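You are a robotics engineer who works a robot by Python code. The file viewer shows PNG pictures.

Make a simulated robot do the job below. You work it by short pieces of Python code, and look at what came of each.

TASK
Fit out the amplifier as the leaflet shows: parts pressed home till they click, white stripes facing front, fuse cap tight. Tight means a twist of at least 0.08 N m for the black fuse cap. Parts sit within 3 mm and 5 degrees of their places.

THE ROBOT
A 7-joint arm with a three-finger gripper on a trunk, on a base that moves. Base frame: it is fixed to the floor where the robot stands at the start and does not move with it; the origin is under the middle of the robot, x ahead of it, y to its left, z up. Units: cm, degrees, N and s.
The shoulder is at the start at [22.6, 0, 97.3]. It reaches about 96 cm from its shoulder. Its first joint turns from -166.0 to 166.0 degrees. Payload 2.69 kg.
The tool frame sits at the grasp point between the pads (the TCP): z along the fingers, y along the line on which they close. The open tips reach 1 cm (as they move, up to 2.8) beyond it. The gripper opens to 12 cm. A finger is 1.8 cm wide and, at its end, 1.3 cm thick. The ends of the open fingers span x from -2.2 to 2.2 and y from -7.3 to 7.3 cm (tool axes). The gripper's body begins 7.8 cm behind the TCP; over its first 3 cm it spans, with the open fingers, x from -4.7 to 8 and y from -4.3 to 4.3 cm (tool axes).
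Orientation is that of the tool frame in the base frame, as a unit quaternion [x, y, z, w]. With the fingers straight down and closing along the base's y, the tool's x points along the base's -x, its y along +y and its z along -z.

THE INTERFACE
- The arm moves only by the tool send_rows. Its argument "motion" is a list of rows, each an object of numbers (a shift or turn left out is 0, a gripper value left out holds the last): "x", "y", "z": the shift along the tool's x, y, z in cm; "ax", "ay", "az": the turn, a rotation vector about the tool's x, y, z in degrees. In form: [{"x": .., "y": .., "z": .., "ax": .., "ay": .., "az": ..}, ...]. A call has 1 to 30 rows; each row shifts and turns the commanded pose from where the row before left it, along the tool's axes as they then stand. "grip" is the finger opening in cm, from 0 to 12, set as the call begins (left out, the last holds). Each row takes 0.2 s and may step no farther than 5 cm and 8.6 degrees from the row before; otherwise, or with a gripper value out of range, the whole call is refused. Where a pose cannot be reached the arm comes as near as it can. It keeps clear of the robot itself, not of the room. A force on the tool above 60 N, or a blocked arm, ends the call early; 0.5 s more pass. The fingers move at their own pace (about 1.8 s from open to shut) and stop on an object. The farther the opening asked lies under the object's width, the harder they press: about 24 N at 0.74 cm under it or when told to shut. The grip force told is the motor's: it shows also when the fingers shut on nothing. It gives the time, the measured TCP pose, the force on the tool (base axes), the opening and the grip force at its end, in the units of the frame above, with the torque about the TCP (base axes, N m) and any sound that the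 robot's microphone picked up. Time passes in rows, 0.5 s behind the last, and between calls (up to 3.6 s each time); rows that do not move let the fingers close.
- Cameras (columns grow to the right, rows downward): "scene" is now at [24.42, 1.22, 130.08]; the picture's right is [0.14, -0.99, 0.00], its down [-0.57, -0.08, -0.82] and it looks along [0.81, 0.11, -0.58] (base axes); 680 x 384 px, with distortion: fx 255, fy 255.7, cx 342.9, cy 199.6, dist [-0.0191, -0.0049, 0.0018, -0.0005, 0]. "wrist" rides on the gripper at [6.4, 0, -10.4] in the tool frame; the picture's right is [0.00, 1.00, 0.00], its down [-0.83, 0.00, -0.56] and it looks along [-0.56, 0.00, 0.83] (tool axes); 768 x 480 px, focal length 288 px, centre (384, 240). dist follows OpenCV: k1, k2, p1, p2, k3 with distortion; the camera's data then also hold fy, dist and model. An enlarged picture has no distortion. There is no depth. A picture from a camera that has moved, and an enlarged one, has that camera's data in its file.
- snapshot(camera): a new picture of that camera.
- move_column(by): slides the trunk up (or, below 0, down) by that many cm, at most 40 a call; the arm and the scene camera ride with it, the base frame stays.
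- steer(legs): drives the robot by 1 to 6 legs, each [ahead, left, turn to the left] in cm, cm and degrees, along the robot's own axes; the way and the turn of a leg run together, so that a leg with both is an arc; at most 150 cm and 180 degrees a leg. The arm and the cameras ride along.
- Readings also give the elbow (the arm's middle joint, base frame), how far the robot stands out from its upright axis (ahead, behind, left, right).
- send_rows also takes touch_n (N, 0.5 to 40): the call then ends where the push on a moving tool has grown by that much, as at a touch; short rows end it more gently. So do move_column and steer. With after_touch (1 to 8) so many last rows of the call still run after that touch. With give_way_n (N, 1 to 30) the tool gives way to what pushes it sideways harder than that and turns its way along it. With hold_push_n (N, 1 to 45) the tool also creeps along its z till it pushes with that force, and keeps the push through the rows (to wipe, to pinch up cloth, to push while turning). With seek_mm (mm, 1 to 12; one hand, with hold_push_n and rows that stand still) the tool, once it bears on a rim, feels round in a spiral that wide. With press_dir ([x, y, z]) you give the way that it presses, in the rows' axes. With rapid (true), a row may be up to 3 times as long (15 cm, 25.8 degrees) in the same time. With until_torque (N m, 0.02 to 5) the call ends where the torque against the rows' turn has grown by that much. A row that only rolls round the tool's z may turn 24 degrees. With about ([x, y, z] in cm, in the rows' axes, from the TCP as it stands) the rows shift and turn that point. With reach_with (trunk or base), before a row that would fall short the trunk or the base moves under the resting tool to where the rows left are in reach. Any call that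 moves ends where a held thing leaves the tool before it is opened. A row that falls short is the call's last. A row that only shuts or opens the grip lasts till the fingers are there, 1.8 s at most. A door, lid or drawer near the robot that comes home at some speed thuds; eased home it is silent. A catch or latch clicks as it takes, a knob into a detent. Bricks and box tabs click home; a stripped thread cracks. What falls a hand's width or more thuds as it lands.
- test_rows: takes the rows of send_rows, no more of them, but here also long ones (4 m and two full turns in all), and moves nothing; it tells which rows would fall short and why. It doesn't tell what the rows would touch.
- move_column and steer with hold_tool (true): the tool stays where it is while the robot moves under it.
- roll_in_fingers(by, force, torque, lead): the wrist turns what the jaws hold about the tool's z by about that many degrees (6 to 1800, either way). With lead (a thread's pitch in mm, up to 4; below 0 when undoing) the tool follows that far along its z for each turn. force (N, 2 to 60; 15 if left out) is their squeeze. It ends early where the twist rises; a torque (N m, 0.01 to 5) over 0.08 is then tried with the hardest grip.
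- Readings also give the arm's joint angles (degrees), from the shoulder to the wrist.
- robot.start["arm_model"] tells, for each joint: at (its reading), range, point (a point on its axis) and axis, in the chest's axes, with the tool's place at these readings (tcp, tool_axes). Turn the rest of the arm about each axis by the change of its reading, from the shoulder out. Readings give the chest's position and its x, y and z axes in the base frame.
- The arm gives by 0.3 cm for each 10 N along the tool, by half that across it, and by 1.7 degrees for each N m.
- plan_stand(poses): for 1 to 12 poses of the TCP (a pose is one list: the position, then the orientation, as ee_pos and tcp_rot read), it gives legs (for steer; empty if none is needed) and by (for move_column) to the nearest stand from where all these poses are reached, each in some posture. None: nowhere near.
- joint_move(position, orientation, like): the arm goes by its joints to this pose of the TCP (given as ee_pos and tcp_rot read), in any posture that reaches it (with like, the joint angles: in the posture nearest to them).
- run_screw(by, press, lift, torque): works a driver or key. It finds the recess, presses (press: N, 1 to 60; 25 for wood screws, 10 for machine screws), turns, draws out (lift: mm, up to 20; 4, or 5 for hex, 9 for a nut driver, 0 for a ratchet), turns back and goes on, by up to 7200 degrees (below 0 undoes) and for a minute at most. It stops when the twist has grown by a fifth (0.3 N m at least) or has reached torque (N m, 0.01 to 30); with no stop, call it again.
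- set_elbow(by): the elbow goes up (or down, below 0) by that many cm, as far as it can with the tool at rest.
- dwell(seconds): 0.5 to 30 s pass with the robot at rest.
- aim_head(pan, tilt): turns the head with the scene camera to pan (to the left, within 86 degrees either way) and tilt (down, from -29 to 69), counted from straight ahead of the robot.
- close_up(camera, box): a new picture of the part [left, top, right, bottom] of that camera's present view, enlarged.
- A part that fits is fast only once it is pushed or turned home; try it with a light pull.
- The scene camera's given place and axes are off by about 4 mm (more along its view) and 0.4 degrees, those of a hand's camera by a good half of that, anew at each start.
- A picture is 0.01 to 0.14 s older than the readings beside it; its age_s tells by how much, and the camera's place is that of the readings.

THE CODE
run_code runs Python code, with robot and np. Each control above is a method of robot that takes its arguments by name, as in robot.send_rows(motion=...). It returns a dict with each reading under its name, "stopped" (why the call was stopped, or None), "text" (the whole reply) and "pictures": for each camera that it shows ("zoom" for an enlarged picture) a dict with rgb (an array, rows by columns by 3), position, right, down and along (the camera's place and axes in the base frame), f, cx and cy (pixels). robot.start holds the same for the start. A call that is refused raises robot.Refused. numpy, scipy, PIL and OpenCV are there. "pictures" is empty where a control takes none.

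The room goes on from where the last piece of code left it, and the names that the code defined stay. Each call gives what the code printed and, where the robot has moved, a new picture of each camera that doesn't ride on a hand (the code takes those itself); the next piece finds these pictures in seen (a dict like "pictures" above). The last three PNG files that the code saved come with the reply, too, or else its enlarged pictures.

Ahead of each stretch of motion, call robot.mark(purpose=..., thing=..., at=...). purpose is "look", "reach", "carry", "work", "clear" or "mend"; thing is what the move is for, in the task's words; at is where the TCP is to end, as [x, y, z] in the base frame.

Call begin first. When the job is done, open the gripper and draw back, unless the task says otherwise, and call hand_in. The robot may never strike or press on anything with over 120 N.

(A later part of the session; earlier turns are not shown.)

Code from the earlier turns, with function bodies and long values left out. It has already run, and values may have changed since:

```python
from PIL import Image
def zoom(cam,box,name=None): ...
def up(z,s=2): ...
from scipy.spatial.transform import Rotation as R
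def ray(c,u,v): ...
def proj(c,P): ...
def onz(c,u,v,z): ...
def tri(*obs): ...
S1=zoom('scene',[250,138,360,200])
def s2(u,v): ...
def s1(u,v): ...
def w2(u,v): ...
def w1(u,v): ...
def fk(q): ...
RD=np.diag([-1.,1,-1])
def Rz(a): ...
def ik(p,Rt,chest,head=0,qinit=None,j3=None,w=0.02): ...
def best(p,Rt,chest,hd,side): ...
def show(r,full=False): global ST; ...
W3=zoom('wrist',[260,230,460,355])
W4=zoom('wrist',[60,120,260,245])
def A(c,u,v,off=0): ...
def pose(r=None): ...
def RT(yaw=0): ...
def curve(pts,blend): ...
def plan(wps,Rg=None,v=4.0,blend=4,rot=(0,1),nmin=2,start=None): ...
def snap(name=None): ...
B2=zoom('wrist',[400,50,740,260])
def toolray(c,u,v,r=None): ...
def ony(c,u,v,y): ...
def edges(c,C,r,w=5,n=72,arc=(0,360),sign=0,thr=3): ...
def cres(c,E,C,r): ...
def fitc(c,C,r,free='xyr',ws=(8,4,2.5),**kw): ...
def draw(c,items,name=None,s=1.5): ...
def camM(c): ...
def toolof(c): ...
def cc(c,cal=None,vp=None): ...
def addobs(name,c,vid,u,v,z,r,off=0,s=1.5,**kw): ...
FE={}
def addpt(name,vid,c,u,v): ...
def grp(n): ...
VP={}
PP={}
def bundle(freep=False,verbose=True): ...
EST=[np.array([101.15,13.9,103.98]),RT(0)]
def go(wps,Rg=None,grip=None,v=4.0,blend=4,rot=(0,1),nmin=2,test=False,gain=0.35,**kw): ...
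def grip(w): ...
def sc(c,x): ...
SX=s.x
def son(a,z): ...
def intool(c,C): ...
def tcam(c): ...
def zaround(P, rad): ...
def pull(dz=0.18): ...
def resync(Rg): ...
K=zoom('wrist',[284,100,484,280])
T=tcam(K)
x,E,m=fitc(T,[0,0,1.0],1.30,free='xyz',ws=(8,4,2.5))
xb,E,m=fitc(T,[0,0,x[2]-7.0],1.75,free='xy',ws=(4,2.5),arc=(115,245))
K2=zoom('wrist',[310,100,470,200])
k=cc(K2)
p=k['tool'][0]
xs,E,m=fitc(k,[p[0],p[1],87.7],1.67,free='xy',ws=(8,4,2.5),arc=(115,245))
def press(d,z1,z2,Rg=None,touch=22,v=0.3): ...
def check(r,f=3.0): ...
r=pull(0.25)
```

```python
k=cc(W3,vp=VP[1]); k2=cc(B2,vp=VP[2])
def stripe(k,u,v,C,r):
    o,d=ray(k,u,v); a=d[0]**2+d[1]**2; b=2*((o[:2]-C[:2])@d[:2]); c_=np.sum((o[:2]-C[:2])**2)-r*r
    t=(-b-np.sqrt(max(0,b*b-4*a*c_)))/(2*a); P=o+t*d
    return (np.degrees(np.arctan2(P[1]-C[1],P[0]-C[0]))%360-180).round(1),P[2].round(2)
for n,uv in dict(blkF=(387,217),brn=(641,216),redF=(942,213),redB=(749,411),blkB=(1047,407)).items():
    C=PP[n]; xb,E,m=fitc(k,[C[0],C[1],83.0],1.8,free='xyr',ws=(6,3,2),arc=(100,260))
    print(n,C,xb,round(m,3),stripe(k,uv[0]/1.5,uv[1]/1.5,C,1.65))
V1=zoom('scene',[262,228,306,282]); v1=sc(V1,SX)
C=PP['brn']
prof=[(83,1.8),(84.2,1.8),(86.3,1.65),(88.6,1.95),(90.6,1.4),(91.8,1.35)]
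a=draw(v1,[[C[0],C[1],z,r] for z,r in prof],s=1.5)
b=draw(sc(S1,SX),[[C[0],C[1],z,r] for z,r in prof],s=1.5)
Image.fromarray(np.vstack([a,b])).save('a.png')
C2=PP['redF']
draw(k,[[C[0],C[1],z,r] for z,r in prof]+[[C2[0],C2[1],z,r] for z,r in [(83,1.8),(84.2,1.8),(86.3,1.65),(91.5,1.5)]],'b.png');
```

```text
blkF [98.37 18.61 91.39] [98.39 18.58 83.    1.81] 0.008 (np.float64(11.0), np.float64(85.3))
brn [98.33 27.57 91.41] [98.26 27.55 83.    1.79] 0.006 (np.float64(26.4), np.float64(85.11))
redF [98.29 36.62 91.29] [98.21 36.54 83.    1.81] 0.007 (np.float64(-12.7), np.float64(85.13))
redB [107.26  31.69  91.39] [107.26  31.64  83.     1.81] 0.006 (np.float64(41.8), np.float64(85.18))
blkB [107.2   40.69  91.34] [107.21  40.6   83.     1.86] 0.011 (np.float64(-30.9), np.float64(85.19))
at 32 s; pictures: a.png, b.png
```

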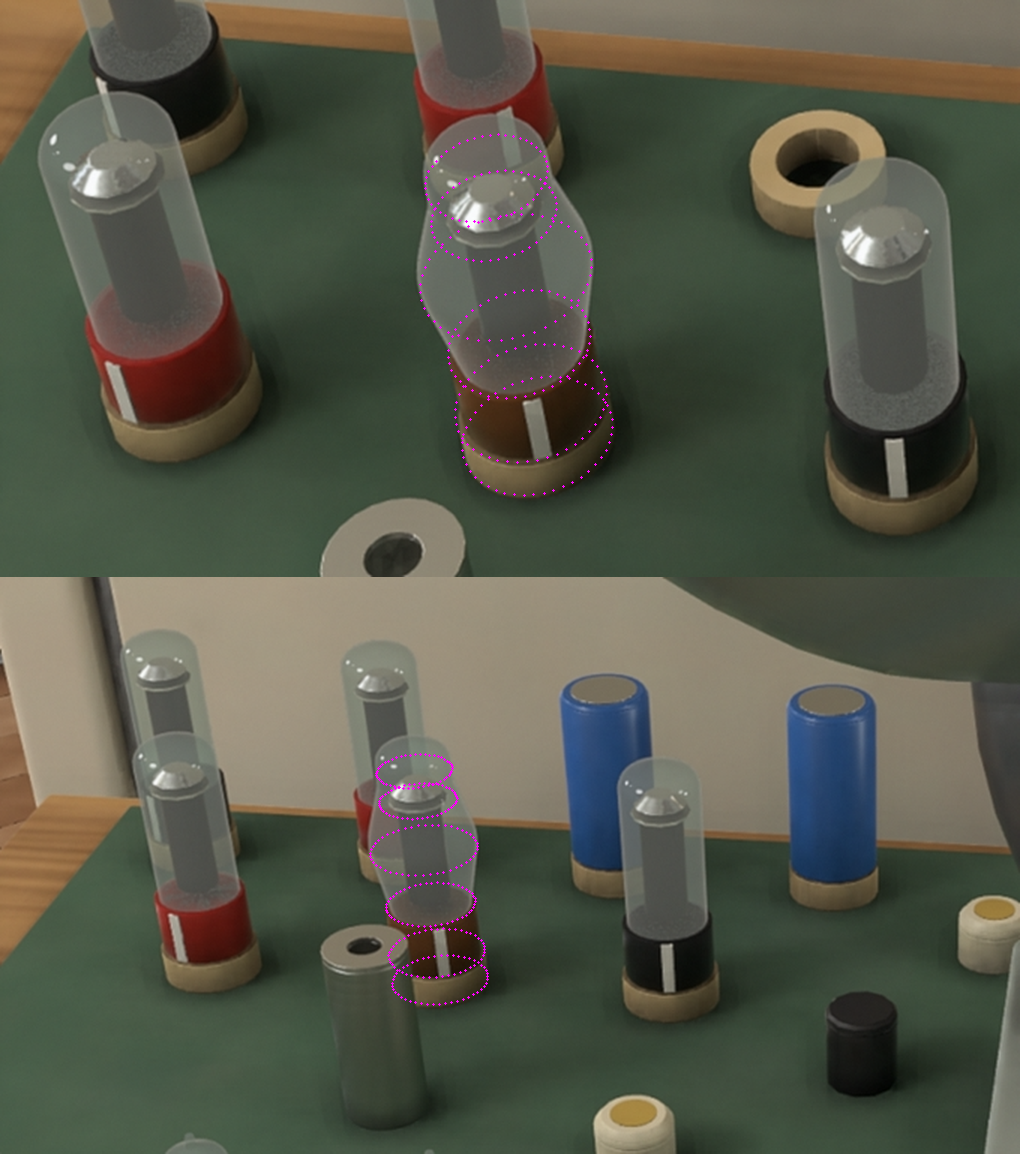

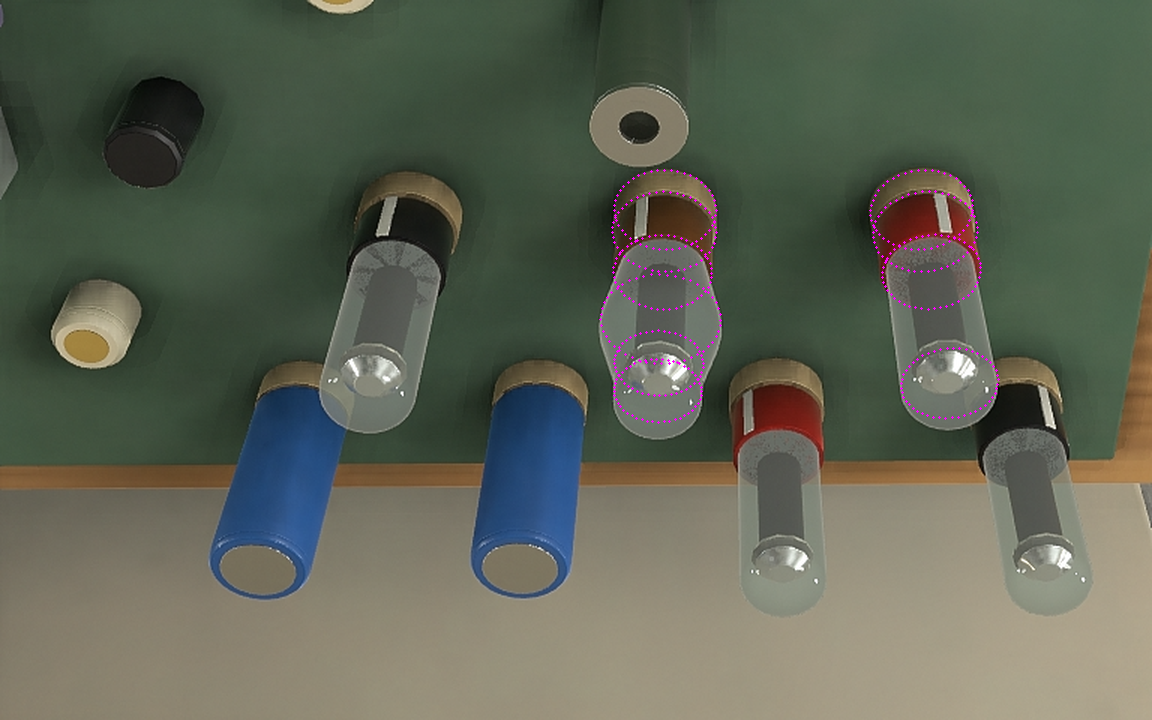

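```python
k=cc(W4,vp=VP[1])
for n in ('b2','b3','b4'):
    print(n,fitc(k,[*FE[n][:2],87.7],2.35,free='xyr',ws=(6,3,2),arc=(20,200))[0::2])
robot.mark(purpose='clear',thing='blue capacitor',at=[92.35,-8,101])
grip(5.4); resync(RT(0))
robot.mark(purpose='reach',thing='brown valve',at=[98.3,27.58,89.8])
go([[92.35,-8.0,101.5],[98.3,27.6,101],[98.3,27.6,89.8]],RT(21),v=4,blend=[3,5],rot=(0.15,0.75))
G1=zoom('wrist',[284,110,484,300],'a.png'); T=tcam(G1)
xb,E,m=fitc(T,[0,0,83-89.8],1.8,free='xy',ws=(10,4,2.5),arc=(115,245)); print(xb,m,len(E),cc(G1)['tool'][0])
draw(T,[xb],'a.png');
```

```text
b2 (array([85.56, -5.3 , 87.7 ,  2.35]), 0.002903292308890748)
b3 (array([ 85.63, -11.71,  87.7 ,   2.35]), 0.0037833582437678537)
b4 (array([ 85.69, -18.14,  87.7 ,   2.35]), 0.004079210423497237)
ee_pos: [92.36, -7.98, 95.05] | contact_force: [-0.9, 0.6, -0.7] | mean force: [0.06, 0.17, -0.13] | torque: [0.03, -0.01, -0.01] | grip_width: 5.44 | grasp_force: 0.1 | joint angles: [83.0, 102.3, -72.6, 120.2, -70.7, 98.6, -139.5] | joints allow a turn about the tool's z of: [70.0, -30.0]
ee_pos: [98.16, 27.57, 90.07] | contact_force: [-0.5, 0.3, 0.7] | torque: [0.0, 0.03, 0.0] | grip_width: 5.44 | grasp_force: 0.1 | joint angles: [27.8, 105.0, -86.3, 106.3, -74.5, 88.8, -122.1] | joints allow a turn about the tool's z of: [300.0, -50.0]
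   off target [-0.14 -0.03  0.27] [ 0.47 -0.03 -0.02]
[-0.04 -0.17 -6.8   1.8 ] 0.006106949459027344 71 [98.19 27.72 90.07]
at 37 s; pictures: scene, a.png
```

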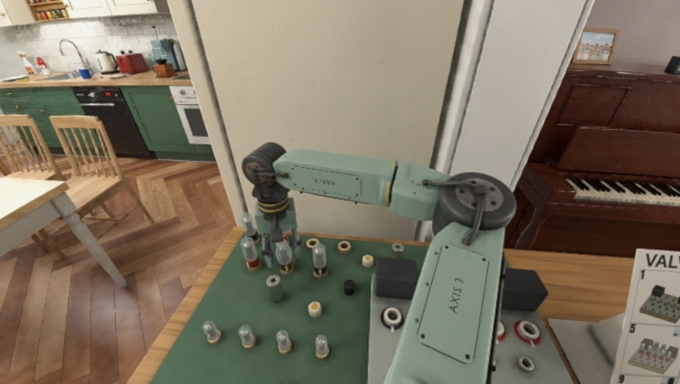

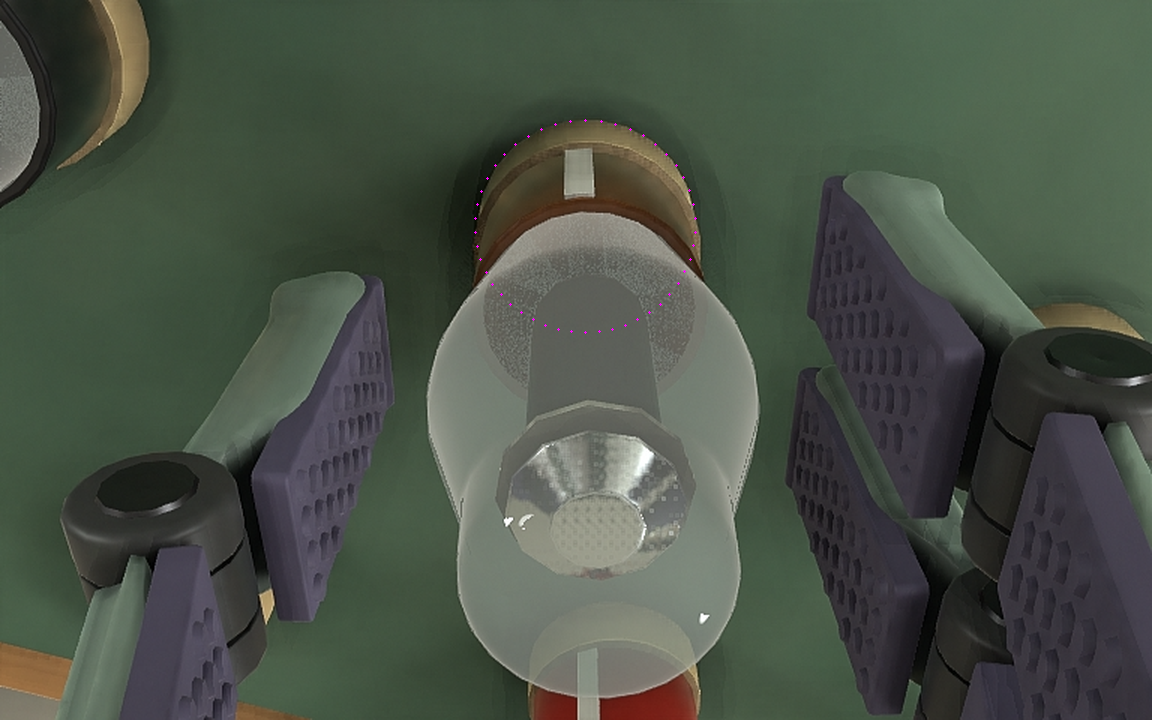

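```python
p,Rt=cc(G1)['tool']; print(np.degrees(R.from_matrix(Rt@RT(21).T).as_rotvec()))
xb=fitc(T,[0,-.17,83-p[2]],1.8,free='xy',ws=(6,4,2.5),arc=(115,245))[0]; print('foot',xb)
print('getter',onz(T,598/1.5,530/1.5,91.4-p[2]), fitc(T,onz(T,598/1.5,530/1.5,91.4-p[2]),0.47,ws=(4,2.5))[0::2])
print('base',fitc(T,[0,-.15,84.25-p[2]],1.65,free='xy',ws=(3,2),arc=(120,240))[0::2])
print('stripe',stripe(T,579/1.5,172/1.5,xb,1.67))
```

```text
[0.41 0.01 0.03]
foot [ 0.02 -0.17 -7.07  1.8 ]
getter [ 0.1  -0.08  1.33] (array([ 0.09, -0.09,  1.33,  0.49]), 0.0051087692889735525)
base (array([-0.01, -0.16, -5.82,  1.65]), 0.004142027424459349)
stripe (np.float64(3.6), np.float64(-4.87))
at 37 s; pictures: none, as the robot has not moved
```

```python
def go(wps,Rg=None,grip=None,v=4.0,blend=4,rot=(0,1),nmin=2,test=False,gain=0.45,tail=0,**kw):
    if Rg is None: Rg=EST[1]
    rows=plan(wps,Rg,v,blend,rot,nmin,start=tuple(EST))+[{}]*tail
    if test:
        print(len(rows),robot.test_rows(motion=rows[:30])['text']); return
    if grip is not None: kw['grip']=grip
    for i in range(0,len(rows),30):
        r=robot.send_rows(motion=rows[i:i+30],**kw); show(r)
        if r['stopped']: print('STOPPED'); break
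    p,Rm=pose(r); tg=np.array(wps[-1],float)
    p2,R2=toolof(robot.snapshot(camera='wrist')['pictures']['wrist']); p=(p+p2)/2
    er=np.degrees(R.from_matrix(Rm@Rg.T).as_rotvec()+R.from_matrix(R2@Rg.T).as_rotvec())/2
    print('   off target',(p-tg).round(2),er.round(2))
    if r['stopped'] or np.linalg.norm(p-tg)>0.5: gain=1
    EST[:]=[tg+gain*(p-tg),R.from_rotvec(np.radians(er)*0.75).as_matrix()@Rg]
    return r
EST[1]=R.from_rotvec(np.radians([0.47,0,0])).as_matrix()@RT(21)
go([EST[0]+Rz(21)@[0.05,-0.09,-0.1]],RT(21),grip=2.9,nmin=1,tail=3)
G1=zoom('wrist',[284,110,484,300],'a.png'); T=tcam(G1); p=cc(G1)['tool'][0]
print('getter',fitc(T,[0.05,0,91.4-p[2]],0.49,free='xy',ws=(8,4,2.5))[0::2])
xb=fitc(T,[0,-.03,84.25-p[2]],1.65,free='xy',ws=(3,2),arc=(120,240))[0]; print(xb,p)
```

```text
ee_pos: [98.28, 27.48, 90.02] | contact_force: [-0.5, 0.3, -0.5] | mean force: [-0.16, 0.12, 0.22] | torque: [-0.03, 0.04, 0.06] | grip_width: 3.82 | grasp_force: 23.4 | joint angles: [27.4, 105.1, -86.6, 106.0, -74.6, 89.1, -122.1] | joints allow a turn about the tool's z of: [300.0, -50.0]
   off target [-0.    0.02  0.19] [-0.05  0.   -0.01]
getter (array([-0.07, -0.04,  1.44,  0.49]), 0.008502766530606332)
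[ 0.04 -0.04 -5.71  1.65] [98.38 27.6  89.96]
at 38 s; pictures: scene, a.png
```

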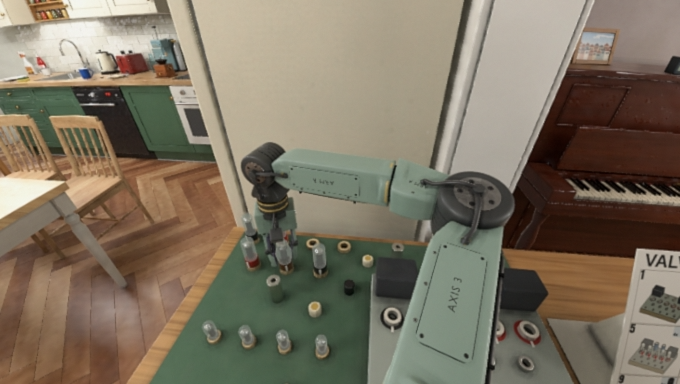

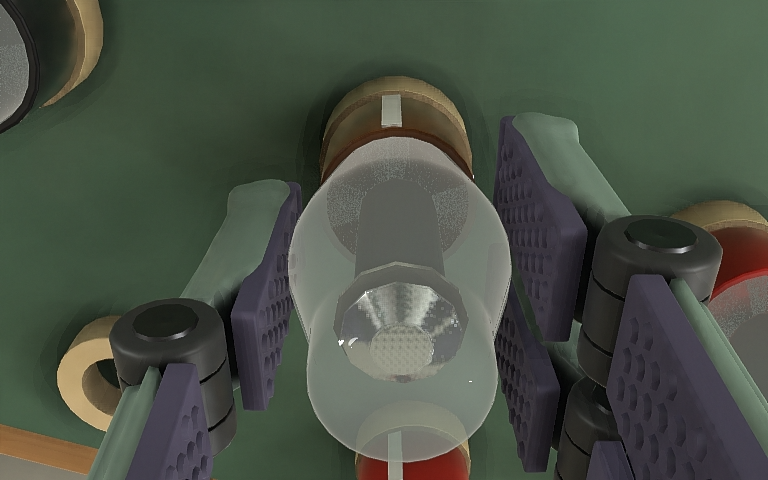

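```python
robot.mark(purpose='carry',thing='brown valve',at=[85.6,-11.65,94.9])
go([[*EST[0][:2],102],[86.5,7,102],[85.57,-11.62,101.5],[85.57,-11.62,96.4]],RT(-3.2),v=4,blend=[3,8,3.5],rot=(0.2,0.8))
K=zoom('wrist',[304,95,464,195]); K1=zoom('wrist',[284,110,484,300]); T=tcam(K); k=cc(K); p=k['tool'][0]
xb,E,m=fitc(T,[0.04,-.04,-5.75],1.65,free='xy',ws=(3,2),arc=(120,240)); print('base',xb,m)
print('getter',fitc(tcam(K1),[-0.05,0,1.44],0.49,free='xy',ws=(8,4,2.5))[0::2])
xs,E,m=fitc(k,[85.6,-11.65,87.75],2.35,free='xy',ws=(8,4,2.5),arc=(100,260)); print(xs,m,p)
draw(k,[xs,[*xs[:2],87.75,1.67],[*xs[:2],88.9,1.67]],'a.png');
```

```text
ee_pos: [85.5, -11.56, 96.71] | contact_force: [-0.2, 1.1, -0.8] | torque: [-0.06, -0.02, -0.01] | grip_width: 3.82 | grasp_force: 23.8 | joint angles: [96.8, 103.6, -67.8, 126.9, -66.0, 99.0, -142.2] | joints allow a turn about the tool's z of: [50.0, -30.0]
   off target [-0.01  0.05  0.21] [-0.47 -0.06  0.12]
base [ 0.02 -0.11 -5.75  1.65] 0.002280874235415009
getter (array([-0.07, -0.05,  1.44,  0.49]), 0.011438588506306968)
[ 85.5  -11.54  87.75   2.35] 0.005320422551103432 [ 85.63 -11.57  96.52]
at 42 s; pictures: scene, a.png
```

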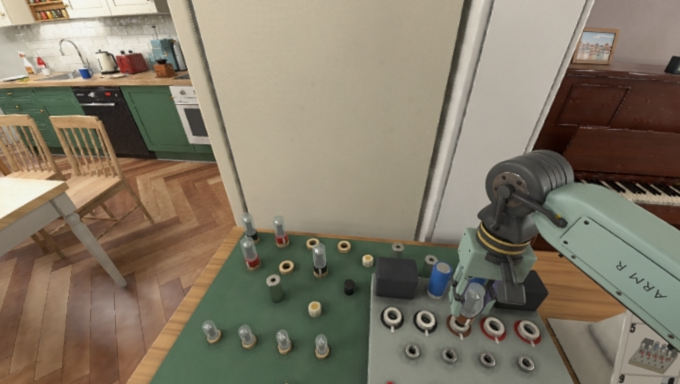

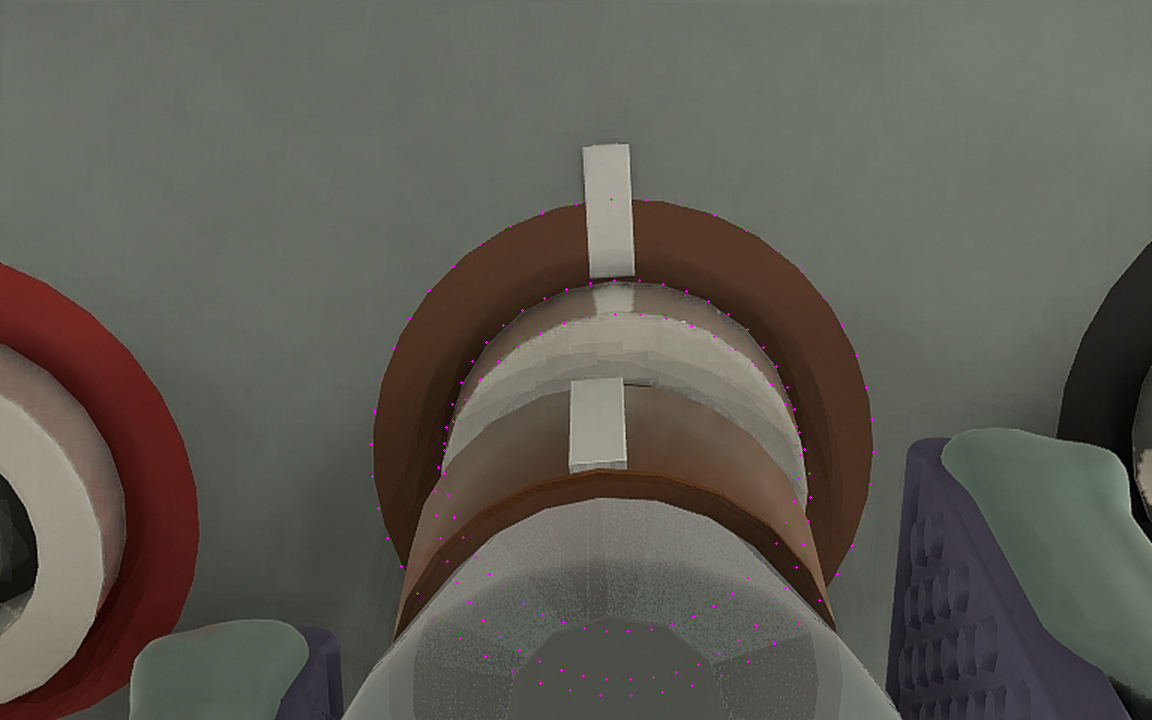

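```python
for z,r_,w in [(-5.75,1.65,(6,3,2)),(-3.7,1.65,(6,3,2))]:
    x,E,m=fitc(T,[0.02,-.05,z],r_,free='xy',ws=w,arc=(105,255)); print(x,m,len(E))
xb=fitc(T,[0.02,-.05,-5.75],1.65,free='xy',ws=(6,3,2),arc=(105,255))[0]; x2=fitc(T,[0.02,-.05,-3.7],1.65,free='xy',ws=(6,3,2),arc=(105,255))[0]
print(stripe(T,597.5/1.5,420/1.5,(xb+x2)/2,1.69))
m1=onz(k,606/1.5,146/1.5,87.77); m2=onz(k,612.5/1.5,275/1.5,87.77); print(m1,m2,np.degrees(np.arctan2(m1[1]-xs[1],m1[0]-xs[0]))%360-180)
print('tool yaw',np.degrees(R.from_matrix(k['tool'][1]@RD.T).as_rotvec()))
print('socket in tool',fitc(T,[0,0,87.75-p[2]],2.35,free='xy',ws=(12,4,2.5),arc=(100,260))[0])
draw(T,[xb,x2],'a.png');
```

```text
[ 0.01 -0.11 -5.75  1.65] 0.006119122779101316 15
[-0.03 -0.04 -3.7   1.65] 0.003806733892258052 45
(np.float64(2.7), np.float64(-5.05))
[ 82.7  -11.57  87.77] [ 83.78 -11.56  87.77] 0.5007539312248355
tool yaw [-0.48 -0.03 -2.84]
socket in tool [-0.14  0.09 -8.77  2.35]
at 42 s; pictures: a.png
```

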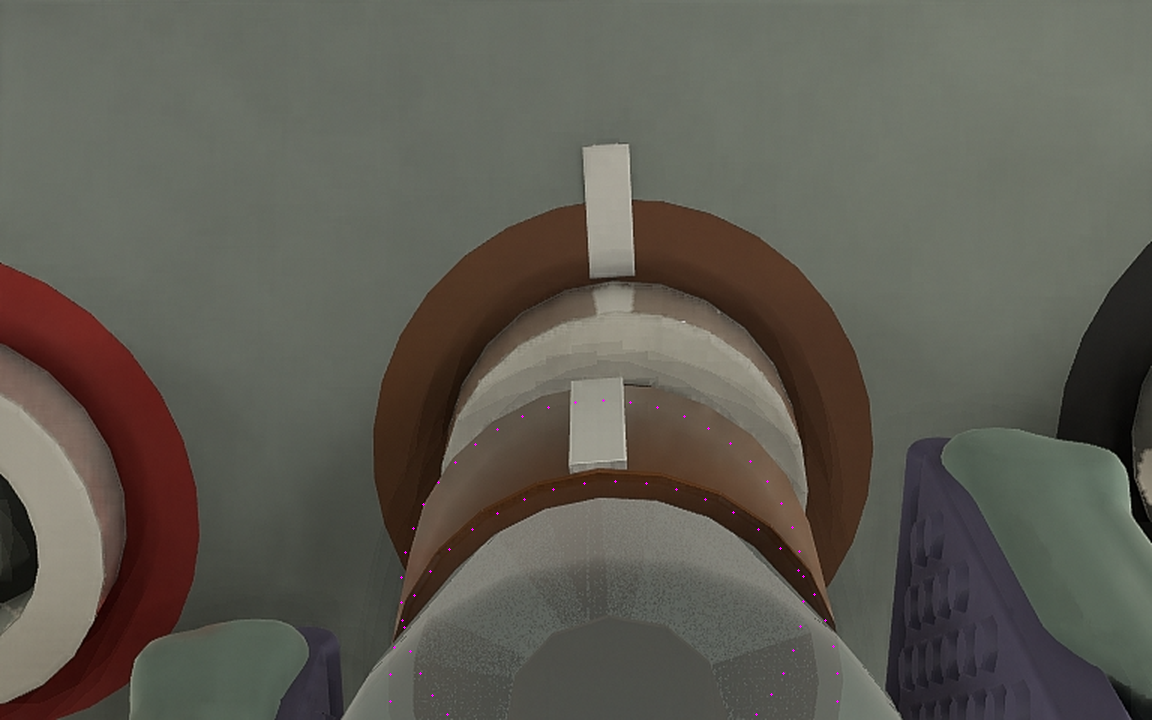

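```python
robot.mark(purpose='work',thing='brown valve',at=[85.55,-11.55,94.9])
EST[1]=R.from_rotvec(np.radians([-0.45,-0.04,0.2])).as_matrix()@RT(-3.2)
tg=EST[0][:2]+[-0.04,0.07]
r=go([[*tg,96.1],[*tg,94.0]],RT(-3.3),v=0.3,blend=0.3,touch_n=22,rot=(0,0.2))
if 'snap' in r['text']: r=check(r)
K1=zoom('wrist',[284,90,484,300],'a.png')
```

```text
ee_pos: [85.56, -11.46, 94.94] | contact_force: [0.5, 0.1, 18.2] | torque: [-0.03, -0.03, 0.02] | grip_width: 3.82 | grasp_force: 23.9 | joint angles: [96.9, 101.9, -69.9, 128.3, -68.2, 97.7, -141.8] | joints allow a turn about the tool's z of: [60.0, -30.0] | heard: snap
   off target [ 0.12 -0.01  0.92] [-0.04 -0.31  0.19]
ee_pos: [85.56, -11.44, 94.94] | contact_force: [0.8, -2.7, -7.5] | mean force: [0.81, -2.59, -6.91] | torque: [-0.16, -0.06, -0.04] | grip_width: 3.82 | grasp_force: 23.6 | joint angles: [96.8, 102.1, -69.7, 128.3, -68.0, 97.9, -141.6] | joints allow a turn about the tool's z of: [60.0, -30.0]
at 46 s; pictures: scene, a.png
```

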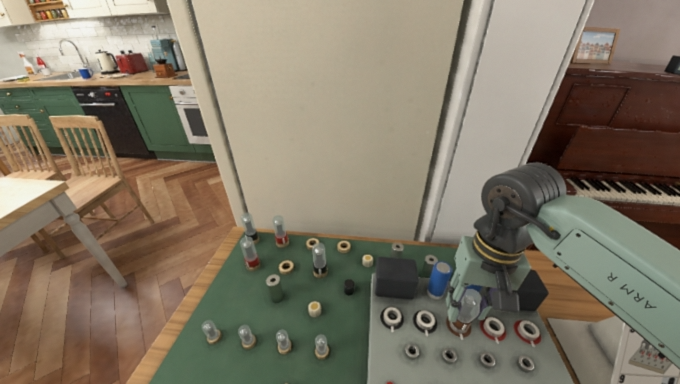

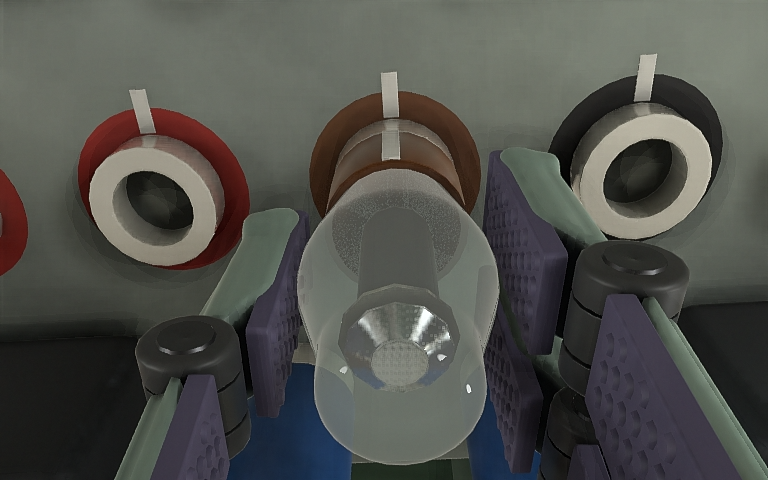

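```python
robot.mark(purpose='clear',thing='brown valve',at=[85.6,-11.5,102])
grip(5.2); resync(RT(-3.3))
c=snap('w.png')
Z={}
for n,P in dict(b1=[85.4,1.25,88.85],b2=[85.5,-5.15,88.85],b4=[85.63,-18,88.85],b5=[85.7,-24.4,88.85]).items():
    z=zaround(P,2.6); Z[n]=z; k=cc(z)
    print(n,fitc(k,P,1.66,ws=(8,4,2.5))[0::2], fitc(k,[P[0],P[1],87.75],2.35,ws=(8,4,2.5),arc=(110,250))[0::2])
for n,P in dict(s1=[79.25,-2,88.9],s2=[79.3,-8.4,88.9],s3=[79.38,-14.8,88.9],s4=[79.45,-21.2,88.9]).items():
    z=zaround(P,1.6); Z[n]=z; k=cc(z)
    print(n,fitc(k,P,1.14,ws=(12,4,2.5))[0::2])
Image.fromarray(np.vstack([np.hstack([Z['s1']['rgb'],Z['s2']['rgb']]),np.hstack([Z['s3']['rgb'],Z['s4']['rgb']])])).save('a.png')
```

```text
ee_pos: [85.57, -11.44, 94.95] | contact_force: [0.3, -0.5, -0.5] | mean force: [0.0, 0.08, -0.24] | torque: [0.03, -0.02, 0.01] | grip_width: 5.23 | grasp_force: 0.1 | joint angles: [96.7, 102.1, -69.8, 128.2, -68.0, 97.9, -141.7] | joints allow a turn about the tool's z of: [60.0, -30.0]
b1 (array([85.44,  1.24, 88.85,  1.65]), 0.0053728852076313505) (array([85.45,  1.24, 87.75,  2.36]), 0.002962947977587227)
b2 (array([85.51, -5.18, 88.85,  1.65]), 0.004419722917875735) (array([85.52, -5.18, 87.75,  2.36]), 0.0028288039427113443)
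b4 (array([ 85.66, -18.03,  88.85,   1.65]), 0.0049392460326398435) (array([ 85.67, -18.03,  87.75,   2.36]), 0.0033061966244460894)
b5 (array([ 85.73, -24.44,  88.85,   1.66]), 0.008650573858131727) (array([ 85.75, -24.46,  87.75,   2.36]), 0.0026753397702869997)
s1 (array([79.26, -2.07, 88.9 ,  1.13]), 0.003419980290083169)
s2 (array([79.33, -8.47, 88.9 ,  1.13]), 0.003351188872031674)
s3 (array([ 79.4 , -14.87,  88.9 ,   1.14]), 0.0031460716630773433)
s4 (array([ 79.47, -21.27,  88.9 ,   1.14]), 0.0036681449898092744)
at 47 s; pictures: scene, w.png, a.png
```

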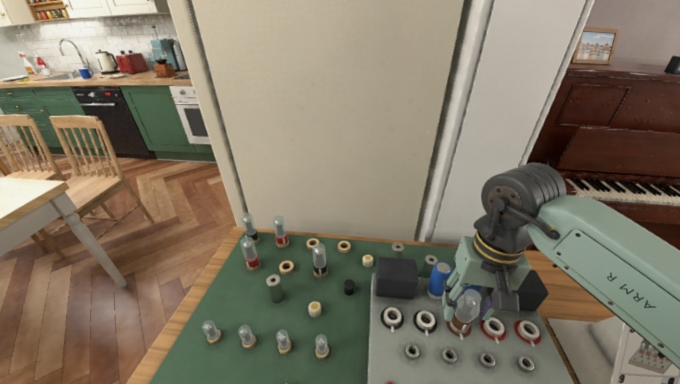

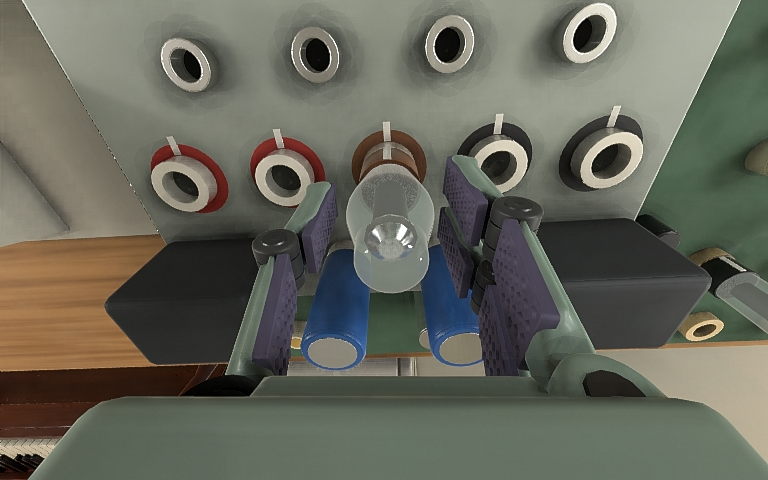

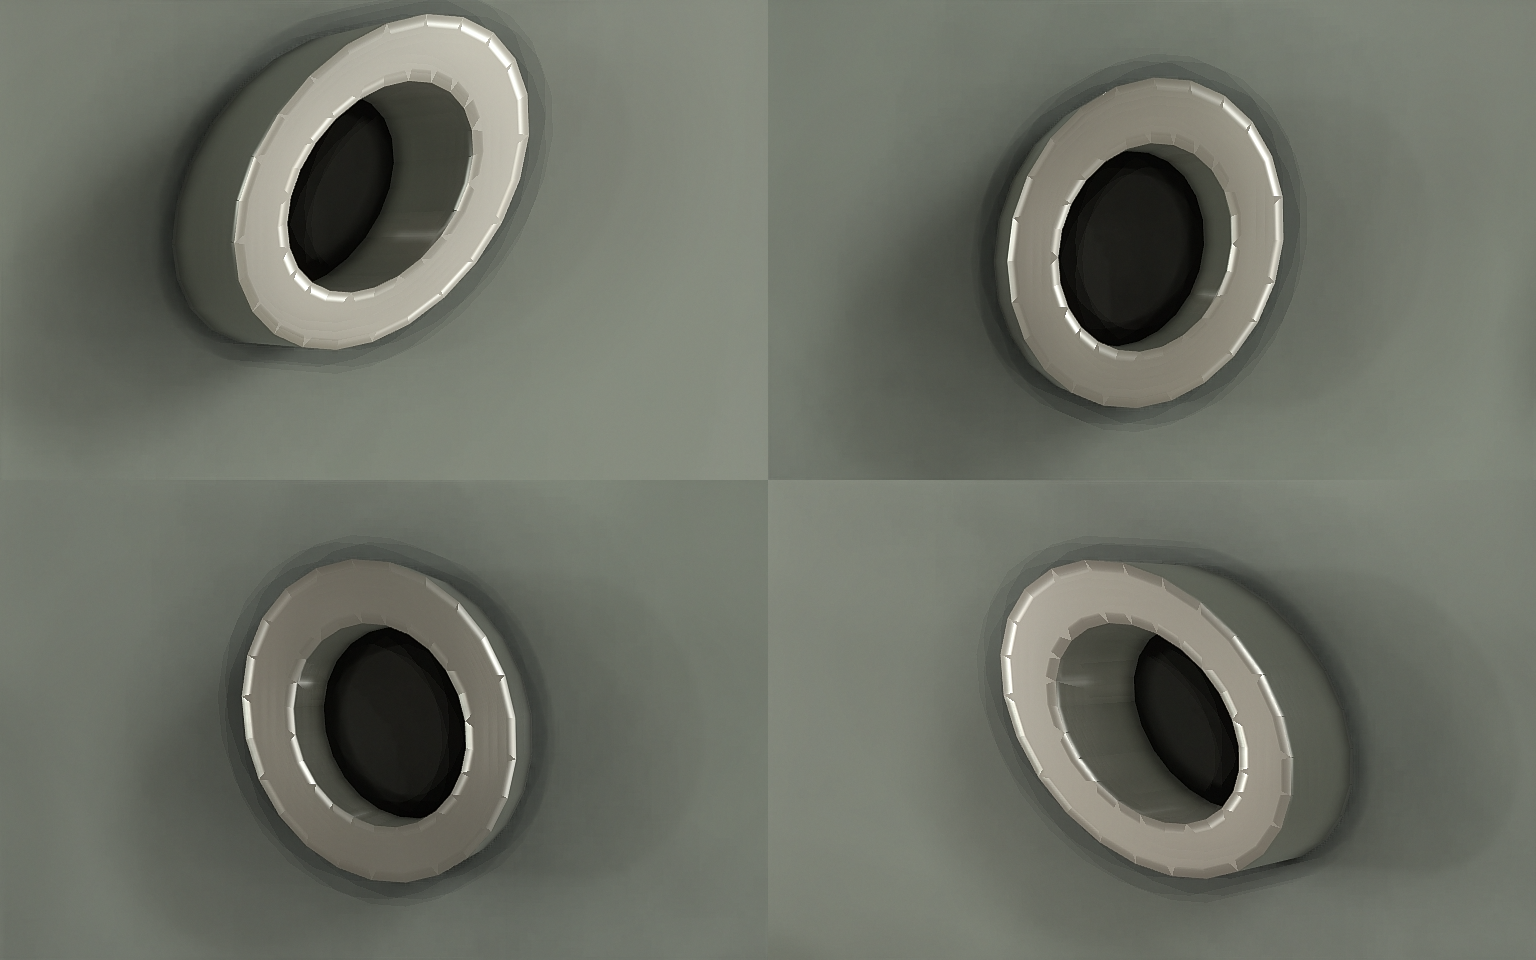

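```python
SK=dict(b1=[85.43,1.2],b2=[85.5,-5.2],b3=[85.57,-11.6],b4=[85.65,-18.0],b5=[85.72,-24.4],s1=[79.26,-2.07],s2=[79.33,-8.47],s3=[79.4,-14.87],s4=[79.47,-21.27])
def test(seq):
    rows=[];st=tuple(EST)
    for p,y in seq:
        Rg=RT(y) if np.isscalar(y) else y
        d=st[1].T@(np.array(p,float)-st[0]); a=np.degrees(R.from_matrix(st[1].T@Rg).as_rotvec())
        rows.append(dict(zip(('x','y','z','ax','ay','az'),[float(x) for x in (*d,*a)]))); st=(np.array(p,float),Rg)
    print(robot.test_rows(motion=rows)['text'])
test([([85.6,-11.5,102.5],-3),([98.25,36.6,101],-28),([98.25,36.6,90.5],-28),([98.25,36.6,103],-28),([87,-6,107.5],-20),([85.7,-24.4,107.5],-15),([85.7,-24.4,94.5],-15)])
```

```text
every row is in reach
at 47 s; pictures: scene
```

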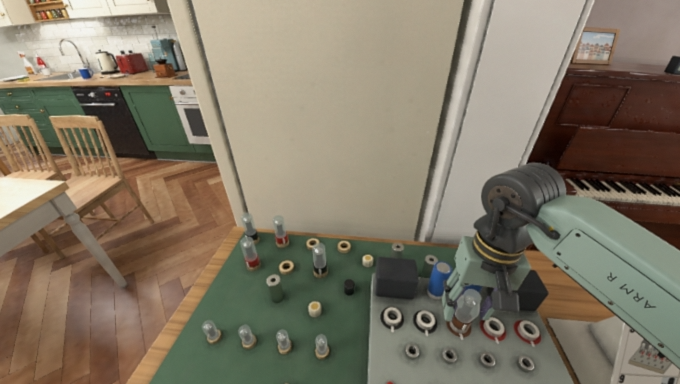

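```python
robot.mark(purpose='reach',thing='red valve',at=[98.25,36.58,90.5])
go([[*EST[0][:2],104],[98.25,36.58,101],[98.25,36.58,90.5]],RT(-28),grip=4.8,v=4,blend=[3,4.5],rot=(0.15,0.75))
def lookvalve(name='a.png'):
    G1=zoom('wrist',[284,100,484,300]); T=tcam(G1); p=cc(G1)['tool'][0]
    xb,E,m=fitc(T,[0,0,83-p[2]],1.8,free='xy',ws=(10,4,2.5),arc=(115,245)); print('foot',xb,round(m,3),len(E),p)
    draw(T,[xb,[*xb[:2],84.25-p[2],1.65],[*xb[:2],86.3-p[2],1.65],[*xb[:2],91.35-p[2],.49]],name); return T,xb
T,xb=lookvalve()
```

```text
ee_pos: [98.39, 36.58, 91.08] | contact_force: [-0.3, 0.8, 0.7] | torque: [0.0, -0.01, 0.01] | grip_width: 4.8 | grasp_force: 0.1 | joint angles: [13.5, 106.5, -88.8, 95.4, -73.5, 89.3, -69.9] | joints allow a turn about the tool's z of: [250.0, -100.0]
   off target [0.12 0.01 0.49] [ 0.27 -0.09  0.01]
foot [-0.22 -0.11 -7.89  1.8 ] 0.005 72 [98.35 36.59 90.89]
at 51 s; pictures: scene, a.png
```

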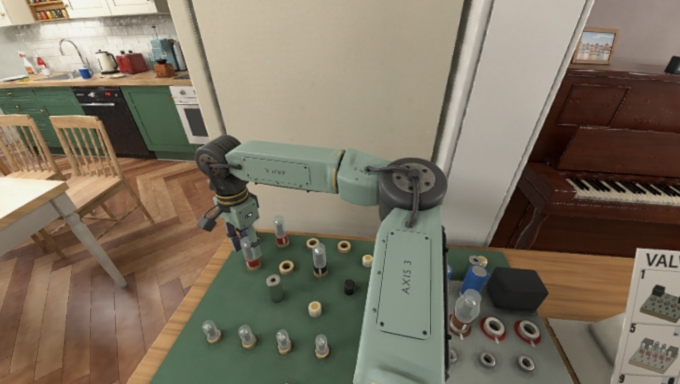

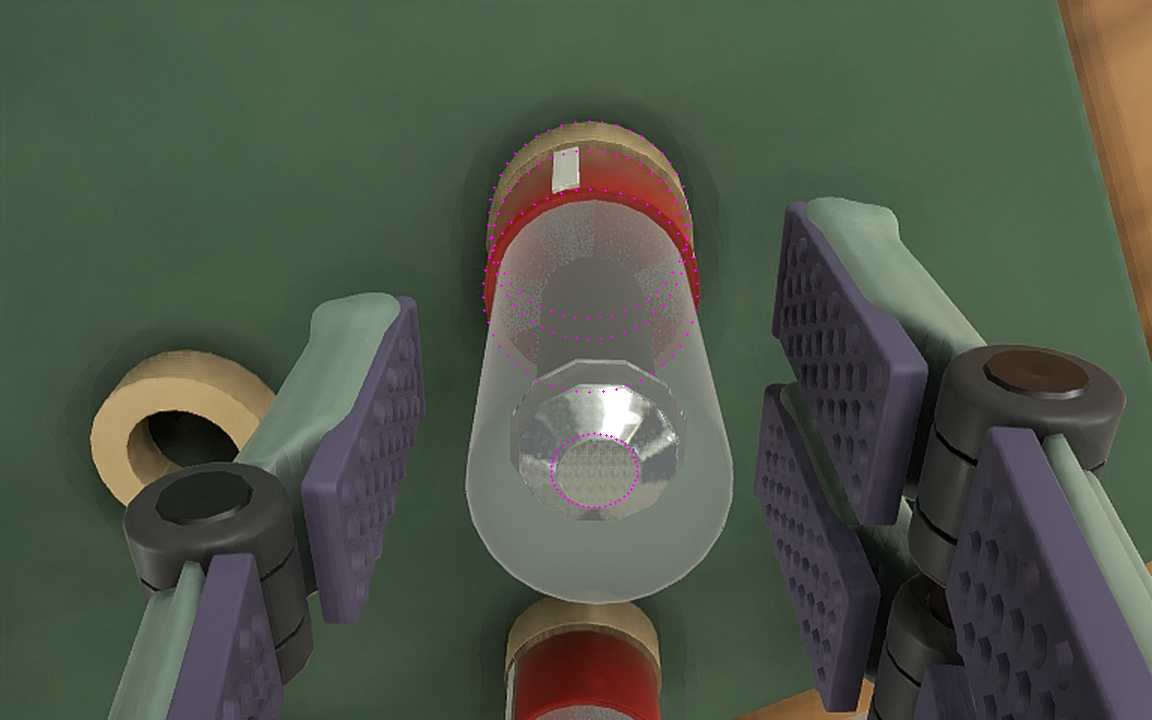

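```python
def close_on(dxy,yaw,w,dz=0):
    return go([EST[0]+Rz(yaw)@[dxy[0],dxy[1],dz]],RT(yaw),grip=w,nmin=1,tail=3)
close_on([-0.2,-0.06],-28,2.0,-0.3)
def heldvalve(zg,name=None):
    K=zoom('wrist',[304,95,464,215]); T=tcam(K)
    x2,E,m=fitc(T,[0,-.04,86.3-zg],1.65,free='xy',ws=(6,3,2),arc=(110,250),sign=0)
    im=K['rgb'].astype(int); u0,v0=proj(T,[x2[0]-1.68,x2[1],85.2-zg])
    row=im[int(v0)-4:int(v0)+5].mean(0).min(1); lo=max(0,int(u0)-110); seg=row[lo:int(u0)+110]; th=(seg.max()+np.median(seg))/2
    us=np.where(seg>th)[0]+lo; s=stripe(T,(us.min()+us.max())/2,v0,x2,1.68)
    print('held',x2,round(m,3),len(E),'stripe',s,us.min(),us.max())
    if name: draw(T,[x2,[*x2[:2],84.25-zg,1.65]],name)
    return x2,s[0]
zg=EST[0][2]; print(zg); x2,sa=heldvalve(zg,'a.png')
```

```text
ee_pos: [98.3, 36.67, 90.74] | contact_force: [0.2, -0.6, 0.7] | mean force: [-0.04, -0.14, -0.37] | torque: [0.03, -0.01, -0.03] | grip_width: 2.9 | grasp_force: 19.4 | joint angles: [13.4, 106.3, -89.1, 95.7, -73.7, 89.0, -69.6] | joints allow a turn about the tool's z of: [250.0, -100.0]
   off target [ 0.1   0.04 -0.02] [ 0.23 -0.09  0.03]
90.67621892667115
held [-0.07 -0.01 -4.38  1.65] 0.006 60 stripe (np.float64(15.6), np.float64(-5.69)) 360 388
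at 52 s; pictures: scene, a.png
```

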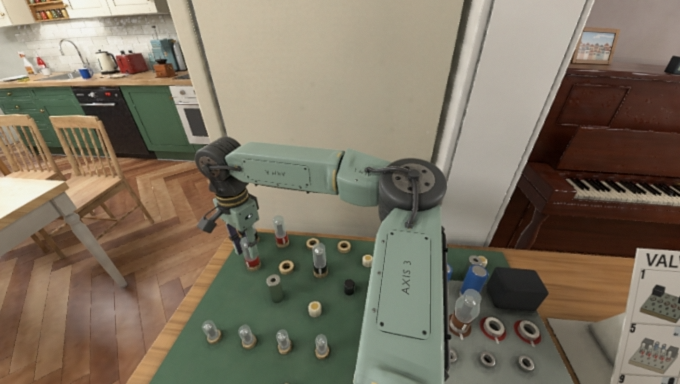

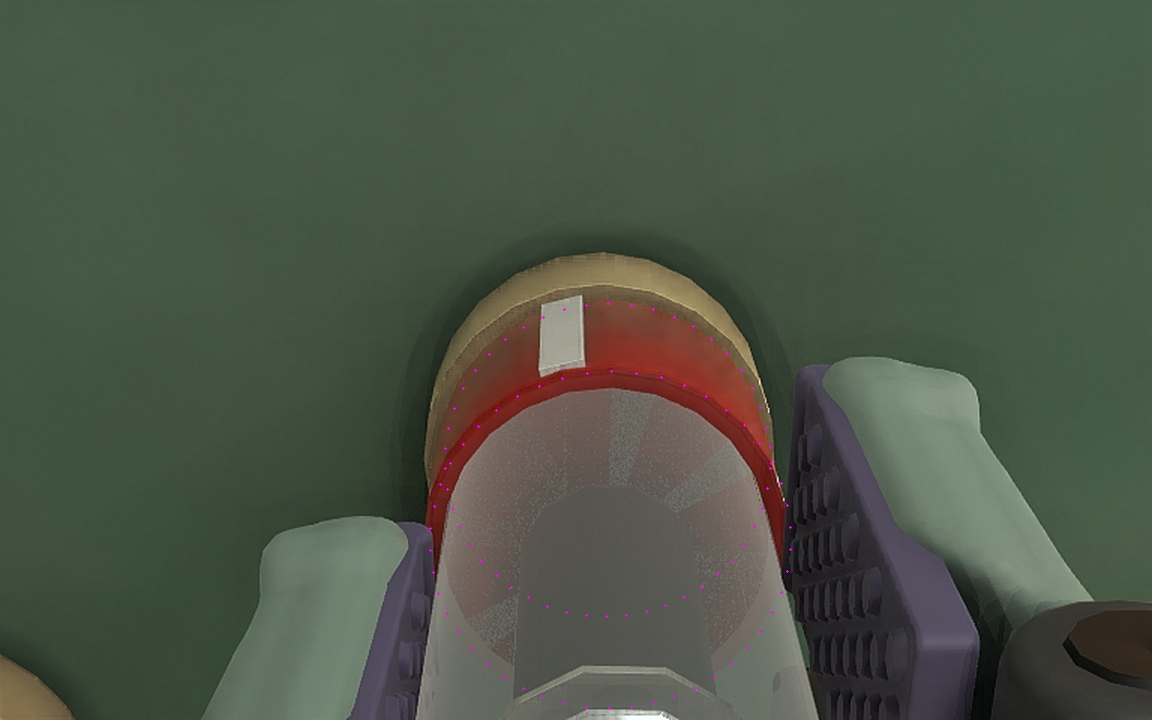

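```python
K=zoom('wrist',[304,95,464,215]); T=tcam(K)
print('holder',fitc(T,[0,0,83-zg],1.8,free='xy',ws=(10,4,2.5),arc=(115,245))[0::2])
print('glass foot',fitc(T,[-0.07,-.03,86.3-zg],1.5,free='xyr',ws=(5,3,2),arc=(110,250))[0::2],fitc(T,[-0.07,-.03,86.3-zg],1.5,free='xy',ws=(5,3,2),arc=(110,250))[0::2])
robot.mark(purpose='carry',thing='red valve',at=[*SK['b5'],95.5])
hx=np.array(SK['b5'])-(Rz(-14.2)@[-0.09,-0.04,0])[:2]
go([[*EST[0][:2],104],[87,-2,108],[*hx,108],[*hx,zg+4.85+1.5]],RT(-14.2),v=4,blend=[4,8,4],rot=(0.2,0.8))
def hovervalve(sock,zg,name='a.png'):
    K=zoom('wrist',[304,95,464,215]); T=tcam(K); k=cc(K); p,Rt=k['tool']
    x2,E,m=fitc(T,[-0.07,-.04,86.3-zg],1.5,free='xy',ws=(6,3,2),arc=(110,250))
    im=K['rgb'].astype(int); u0,v0=proj(T,[x2[0]-1.68,x2[1],85.3-zg])
    row=im[int(v0)-4:int(v0)+5].mean(0).min(1); lo=max(0,int(u0)-70); seg=row[lo:int(u0)+70]; th=(seg.max()+np.median(seg))/2
    us=np.where(seg>th)[0]+lo; s=stripe(T,(us.min()+us.max())/2,v0,x2,1.68)[0]
    xs,E2,m2=fitc(k,[*SK[sock],87.78],2.35,free='xy',ws=(14,6,2.5),arc=(100,260))
    rv=np.degrees(R.from_matrix(Rt@RD.T).as_rotvec()); yaw=rv[2]
    d=xs[:2]-p[:2]-(Rz(yaw)@[*x2[:2],0])[:2]
    print('held',x2,round(m,3),'stripe',s,us.min(),us.max(),'| socket',xs,round(m2,3),'| tool',p,rv,'| move',d,'yaw wanted',round(0.6-s,1))
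    Image.fromarray(np.vstack([draw(T,[x2,[*x2[:2],84.25-zg,1.65]]),draw(k,[xs])])).save(name)
    return d,0.6-s
d,yw=hovervalve('b5',zg)
```

```text
holder (array([-0.08, -0.1 , -7.68,  1.8 ]), 0.004988902340404944)
glass foot (array([-0.09, -0.05, -4.38,  1.49]), 0.0033402005975874394) (array([-0.07, -0.05, -4.38,  1.5 ]), 0.0036584283633258607)
ee_pos: [85.6, -24.24, 97.14] | contact_force: [0.9, 0.4, -1.0] | torque: [0.04, -0.01, 0.03] | grip_width: 2.9 | grasp_force: 19.5 | joint angles: [103.8, 103.9, -72.6, 112.3, -70.4, 100.4, -153.3] | joints allow a turn about the tool's z of: [60.0, -20.0]
   off target [-0.24  0.07  0.15] [-0.22  0.2  -0.03]
held [-0.07 -0.05 -4.38  1.5 ] 0.003 stripe 13.8 361 388 | socket [ 85.62 -24.43  87.78   2.35] 0.003 | tool [ 85.56 -24.39  97.22] [ -0.25   0.11 -14.22] | move [ 0.14 -0.  ] yaw wanted -13.2
at 57 s; pictures: scene, a.png
```

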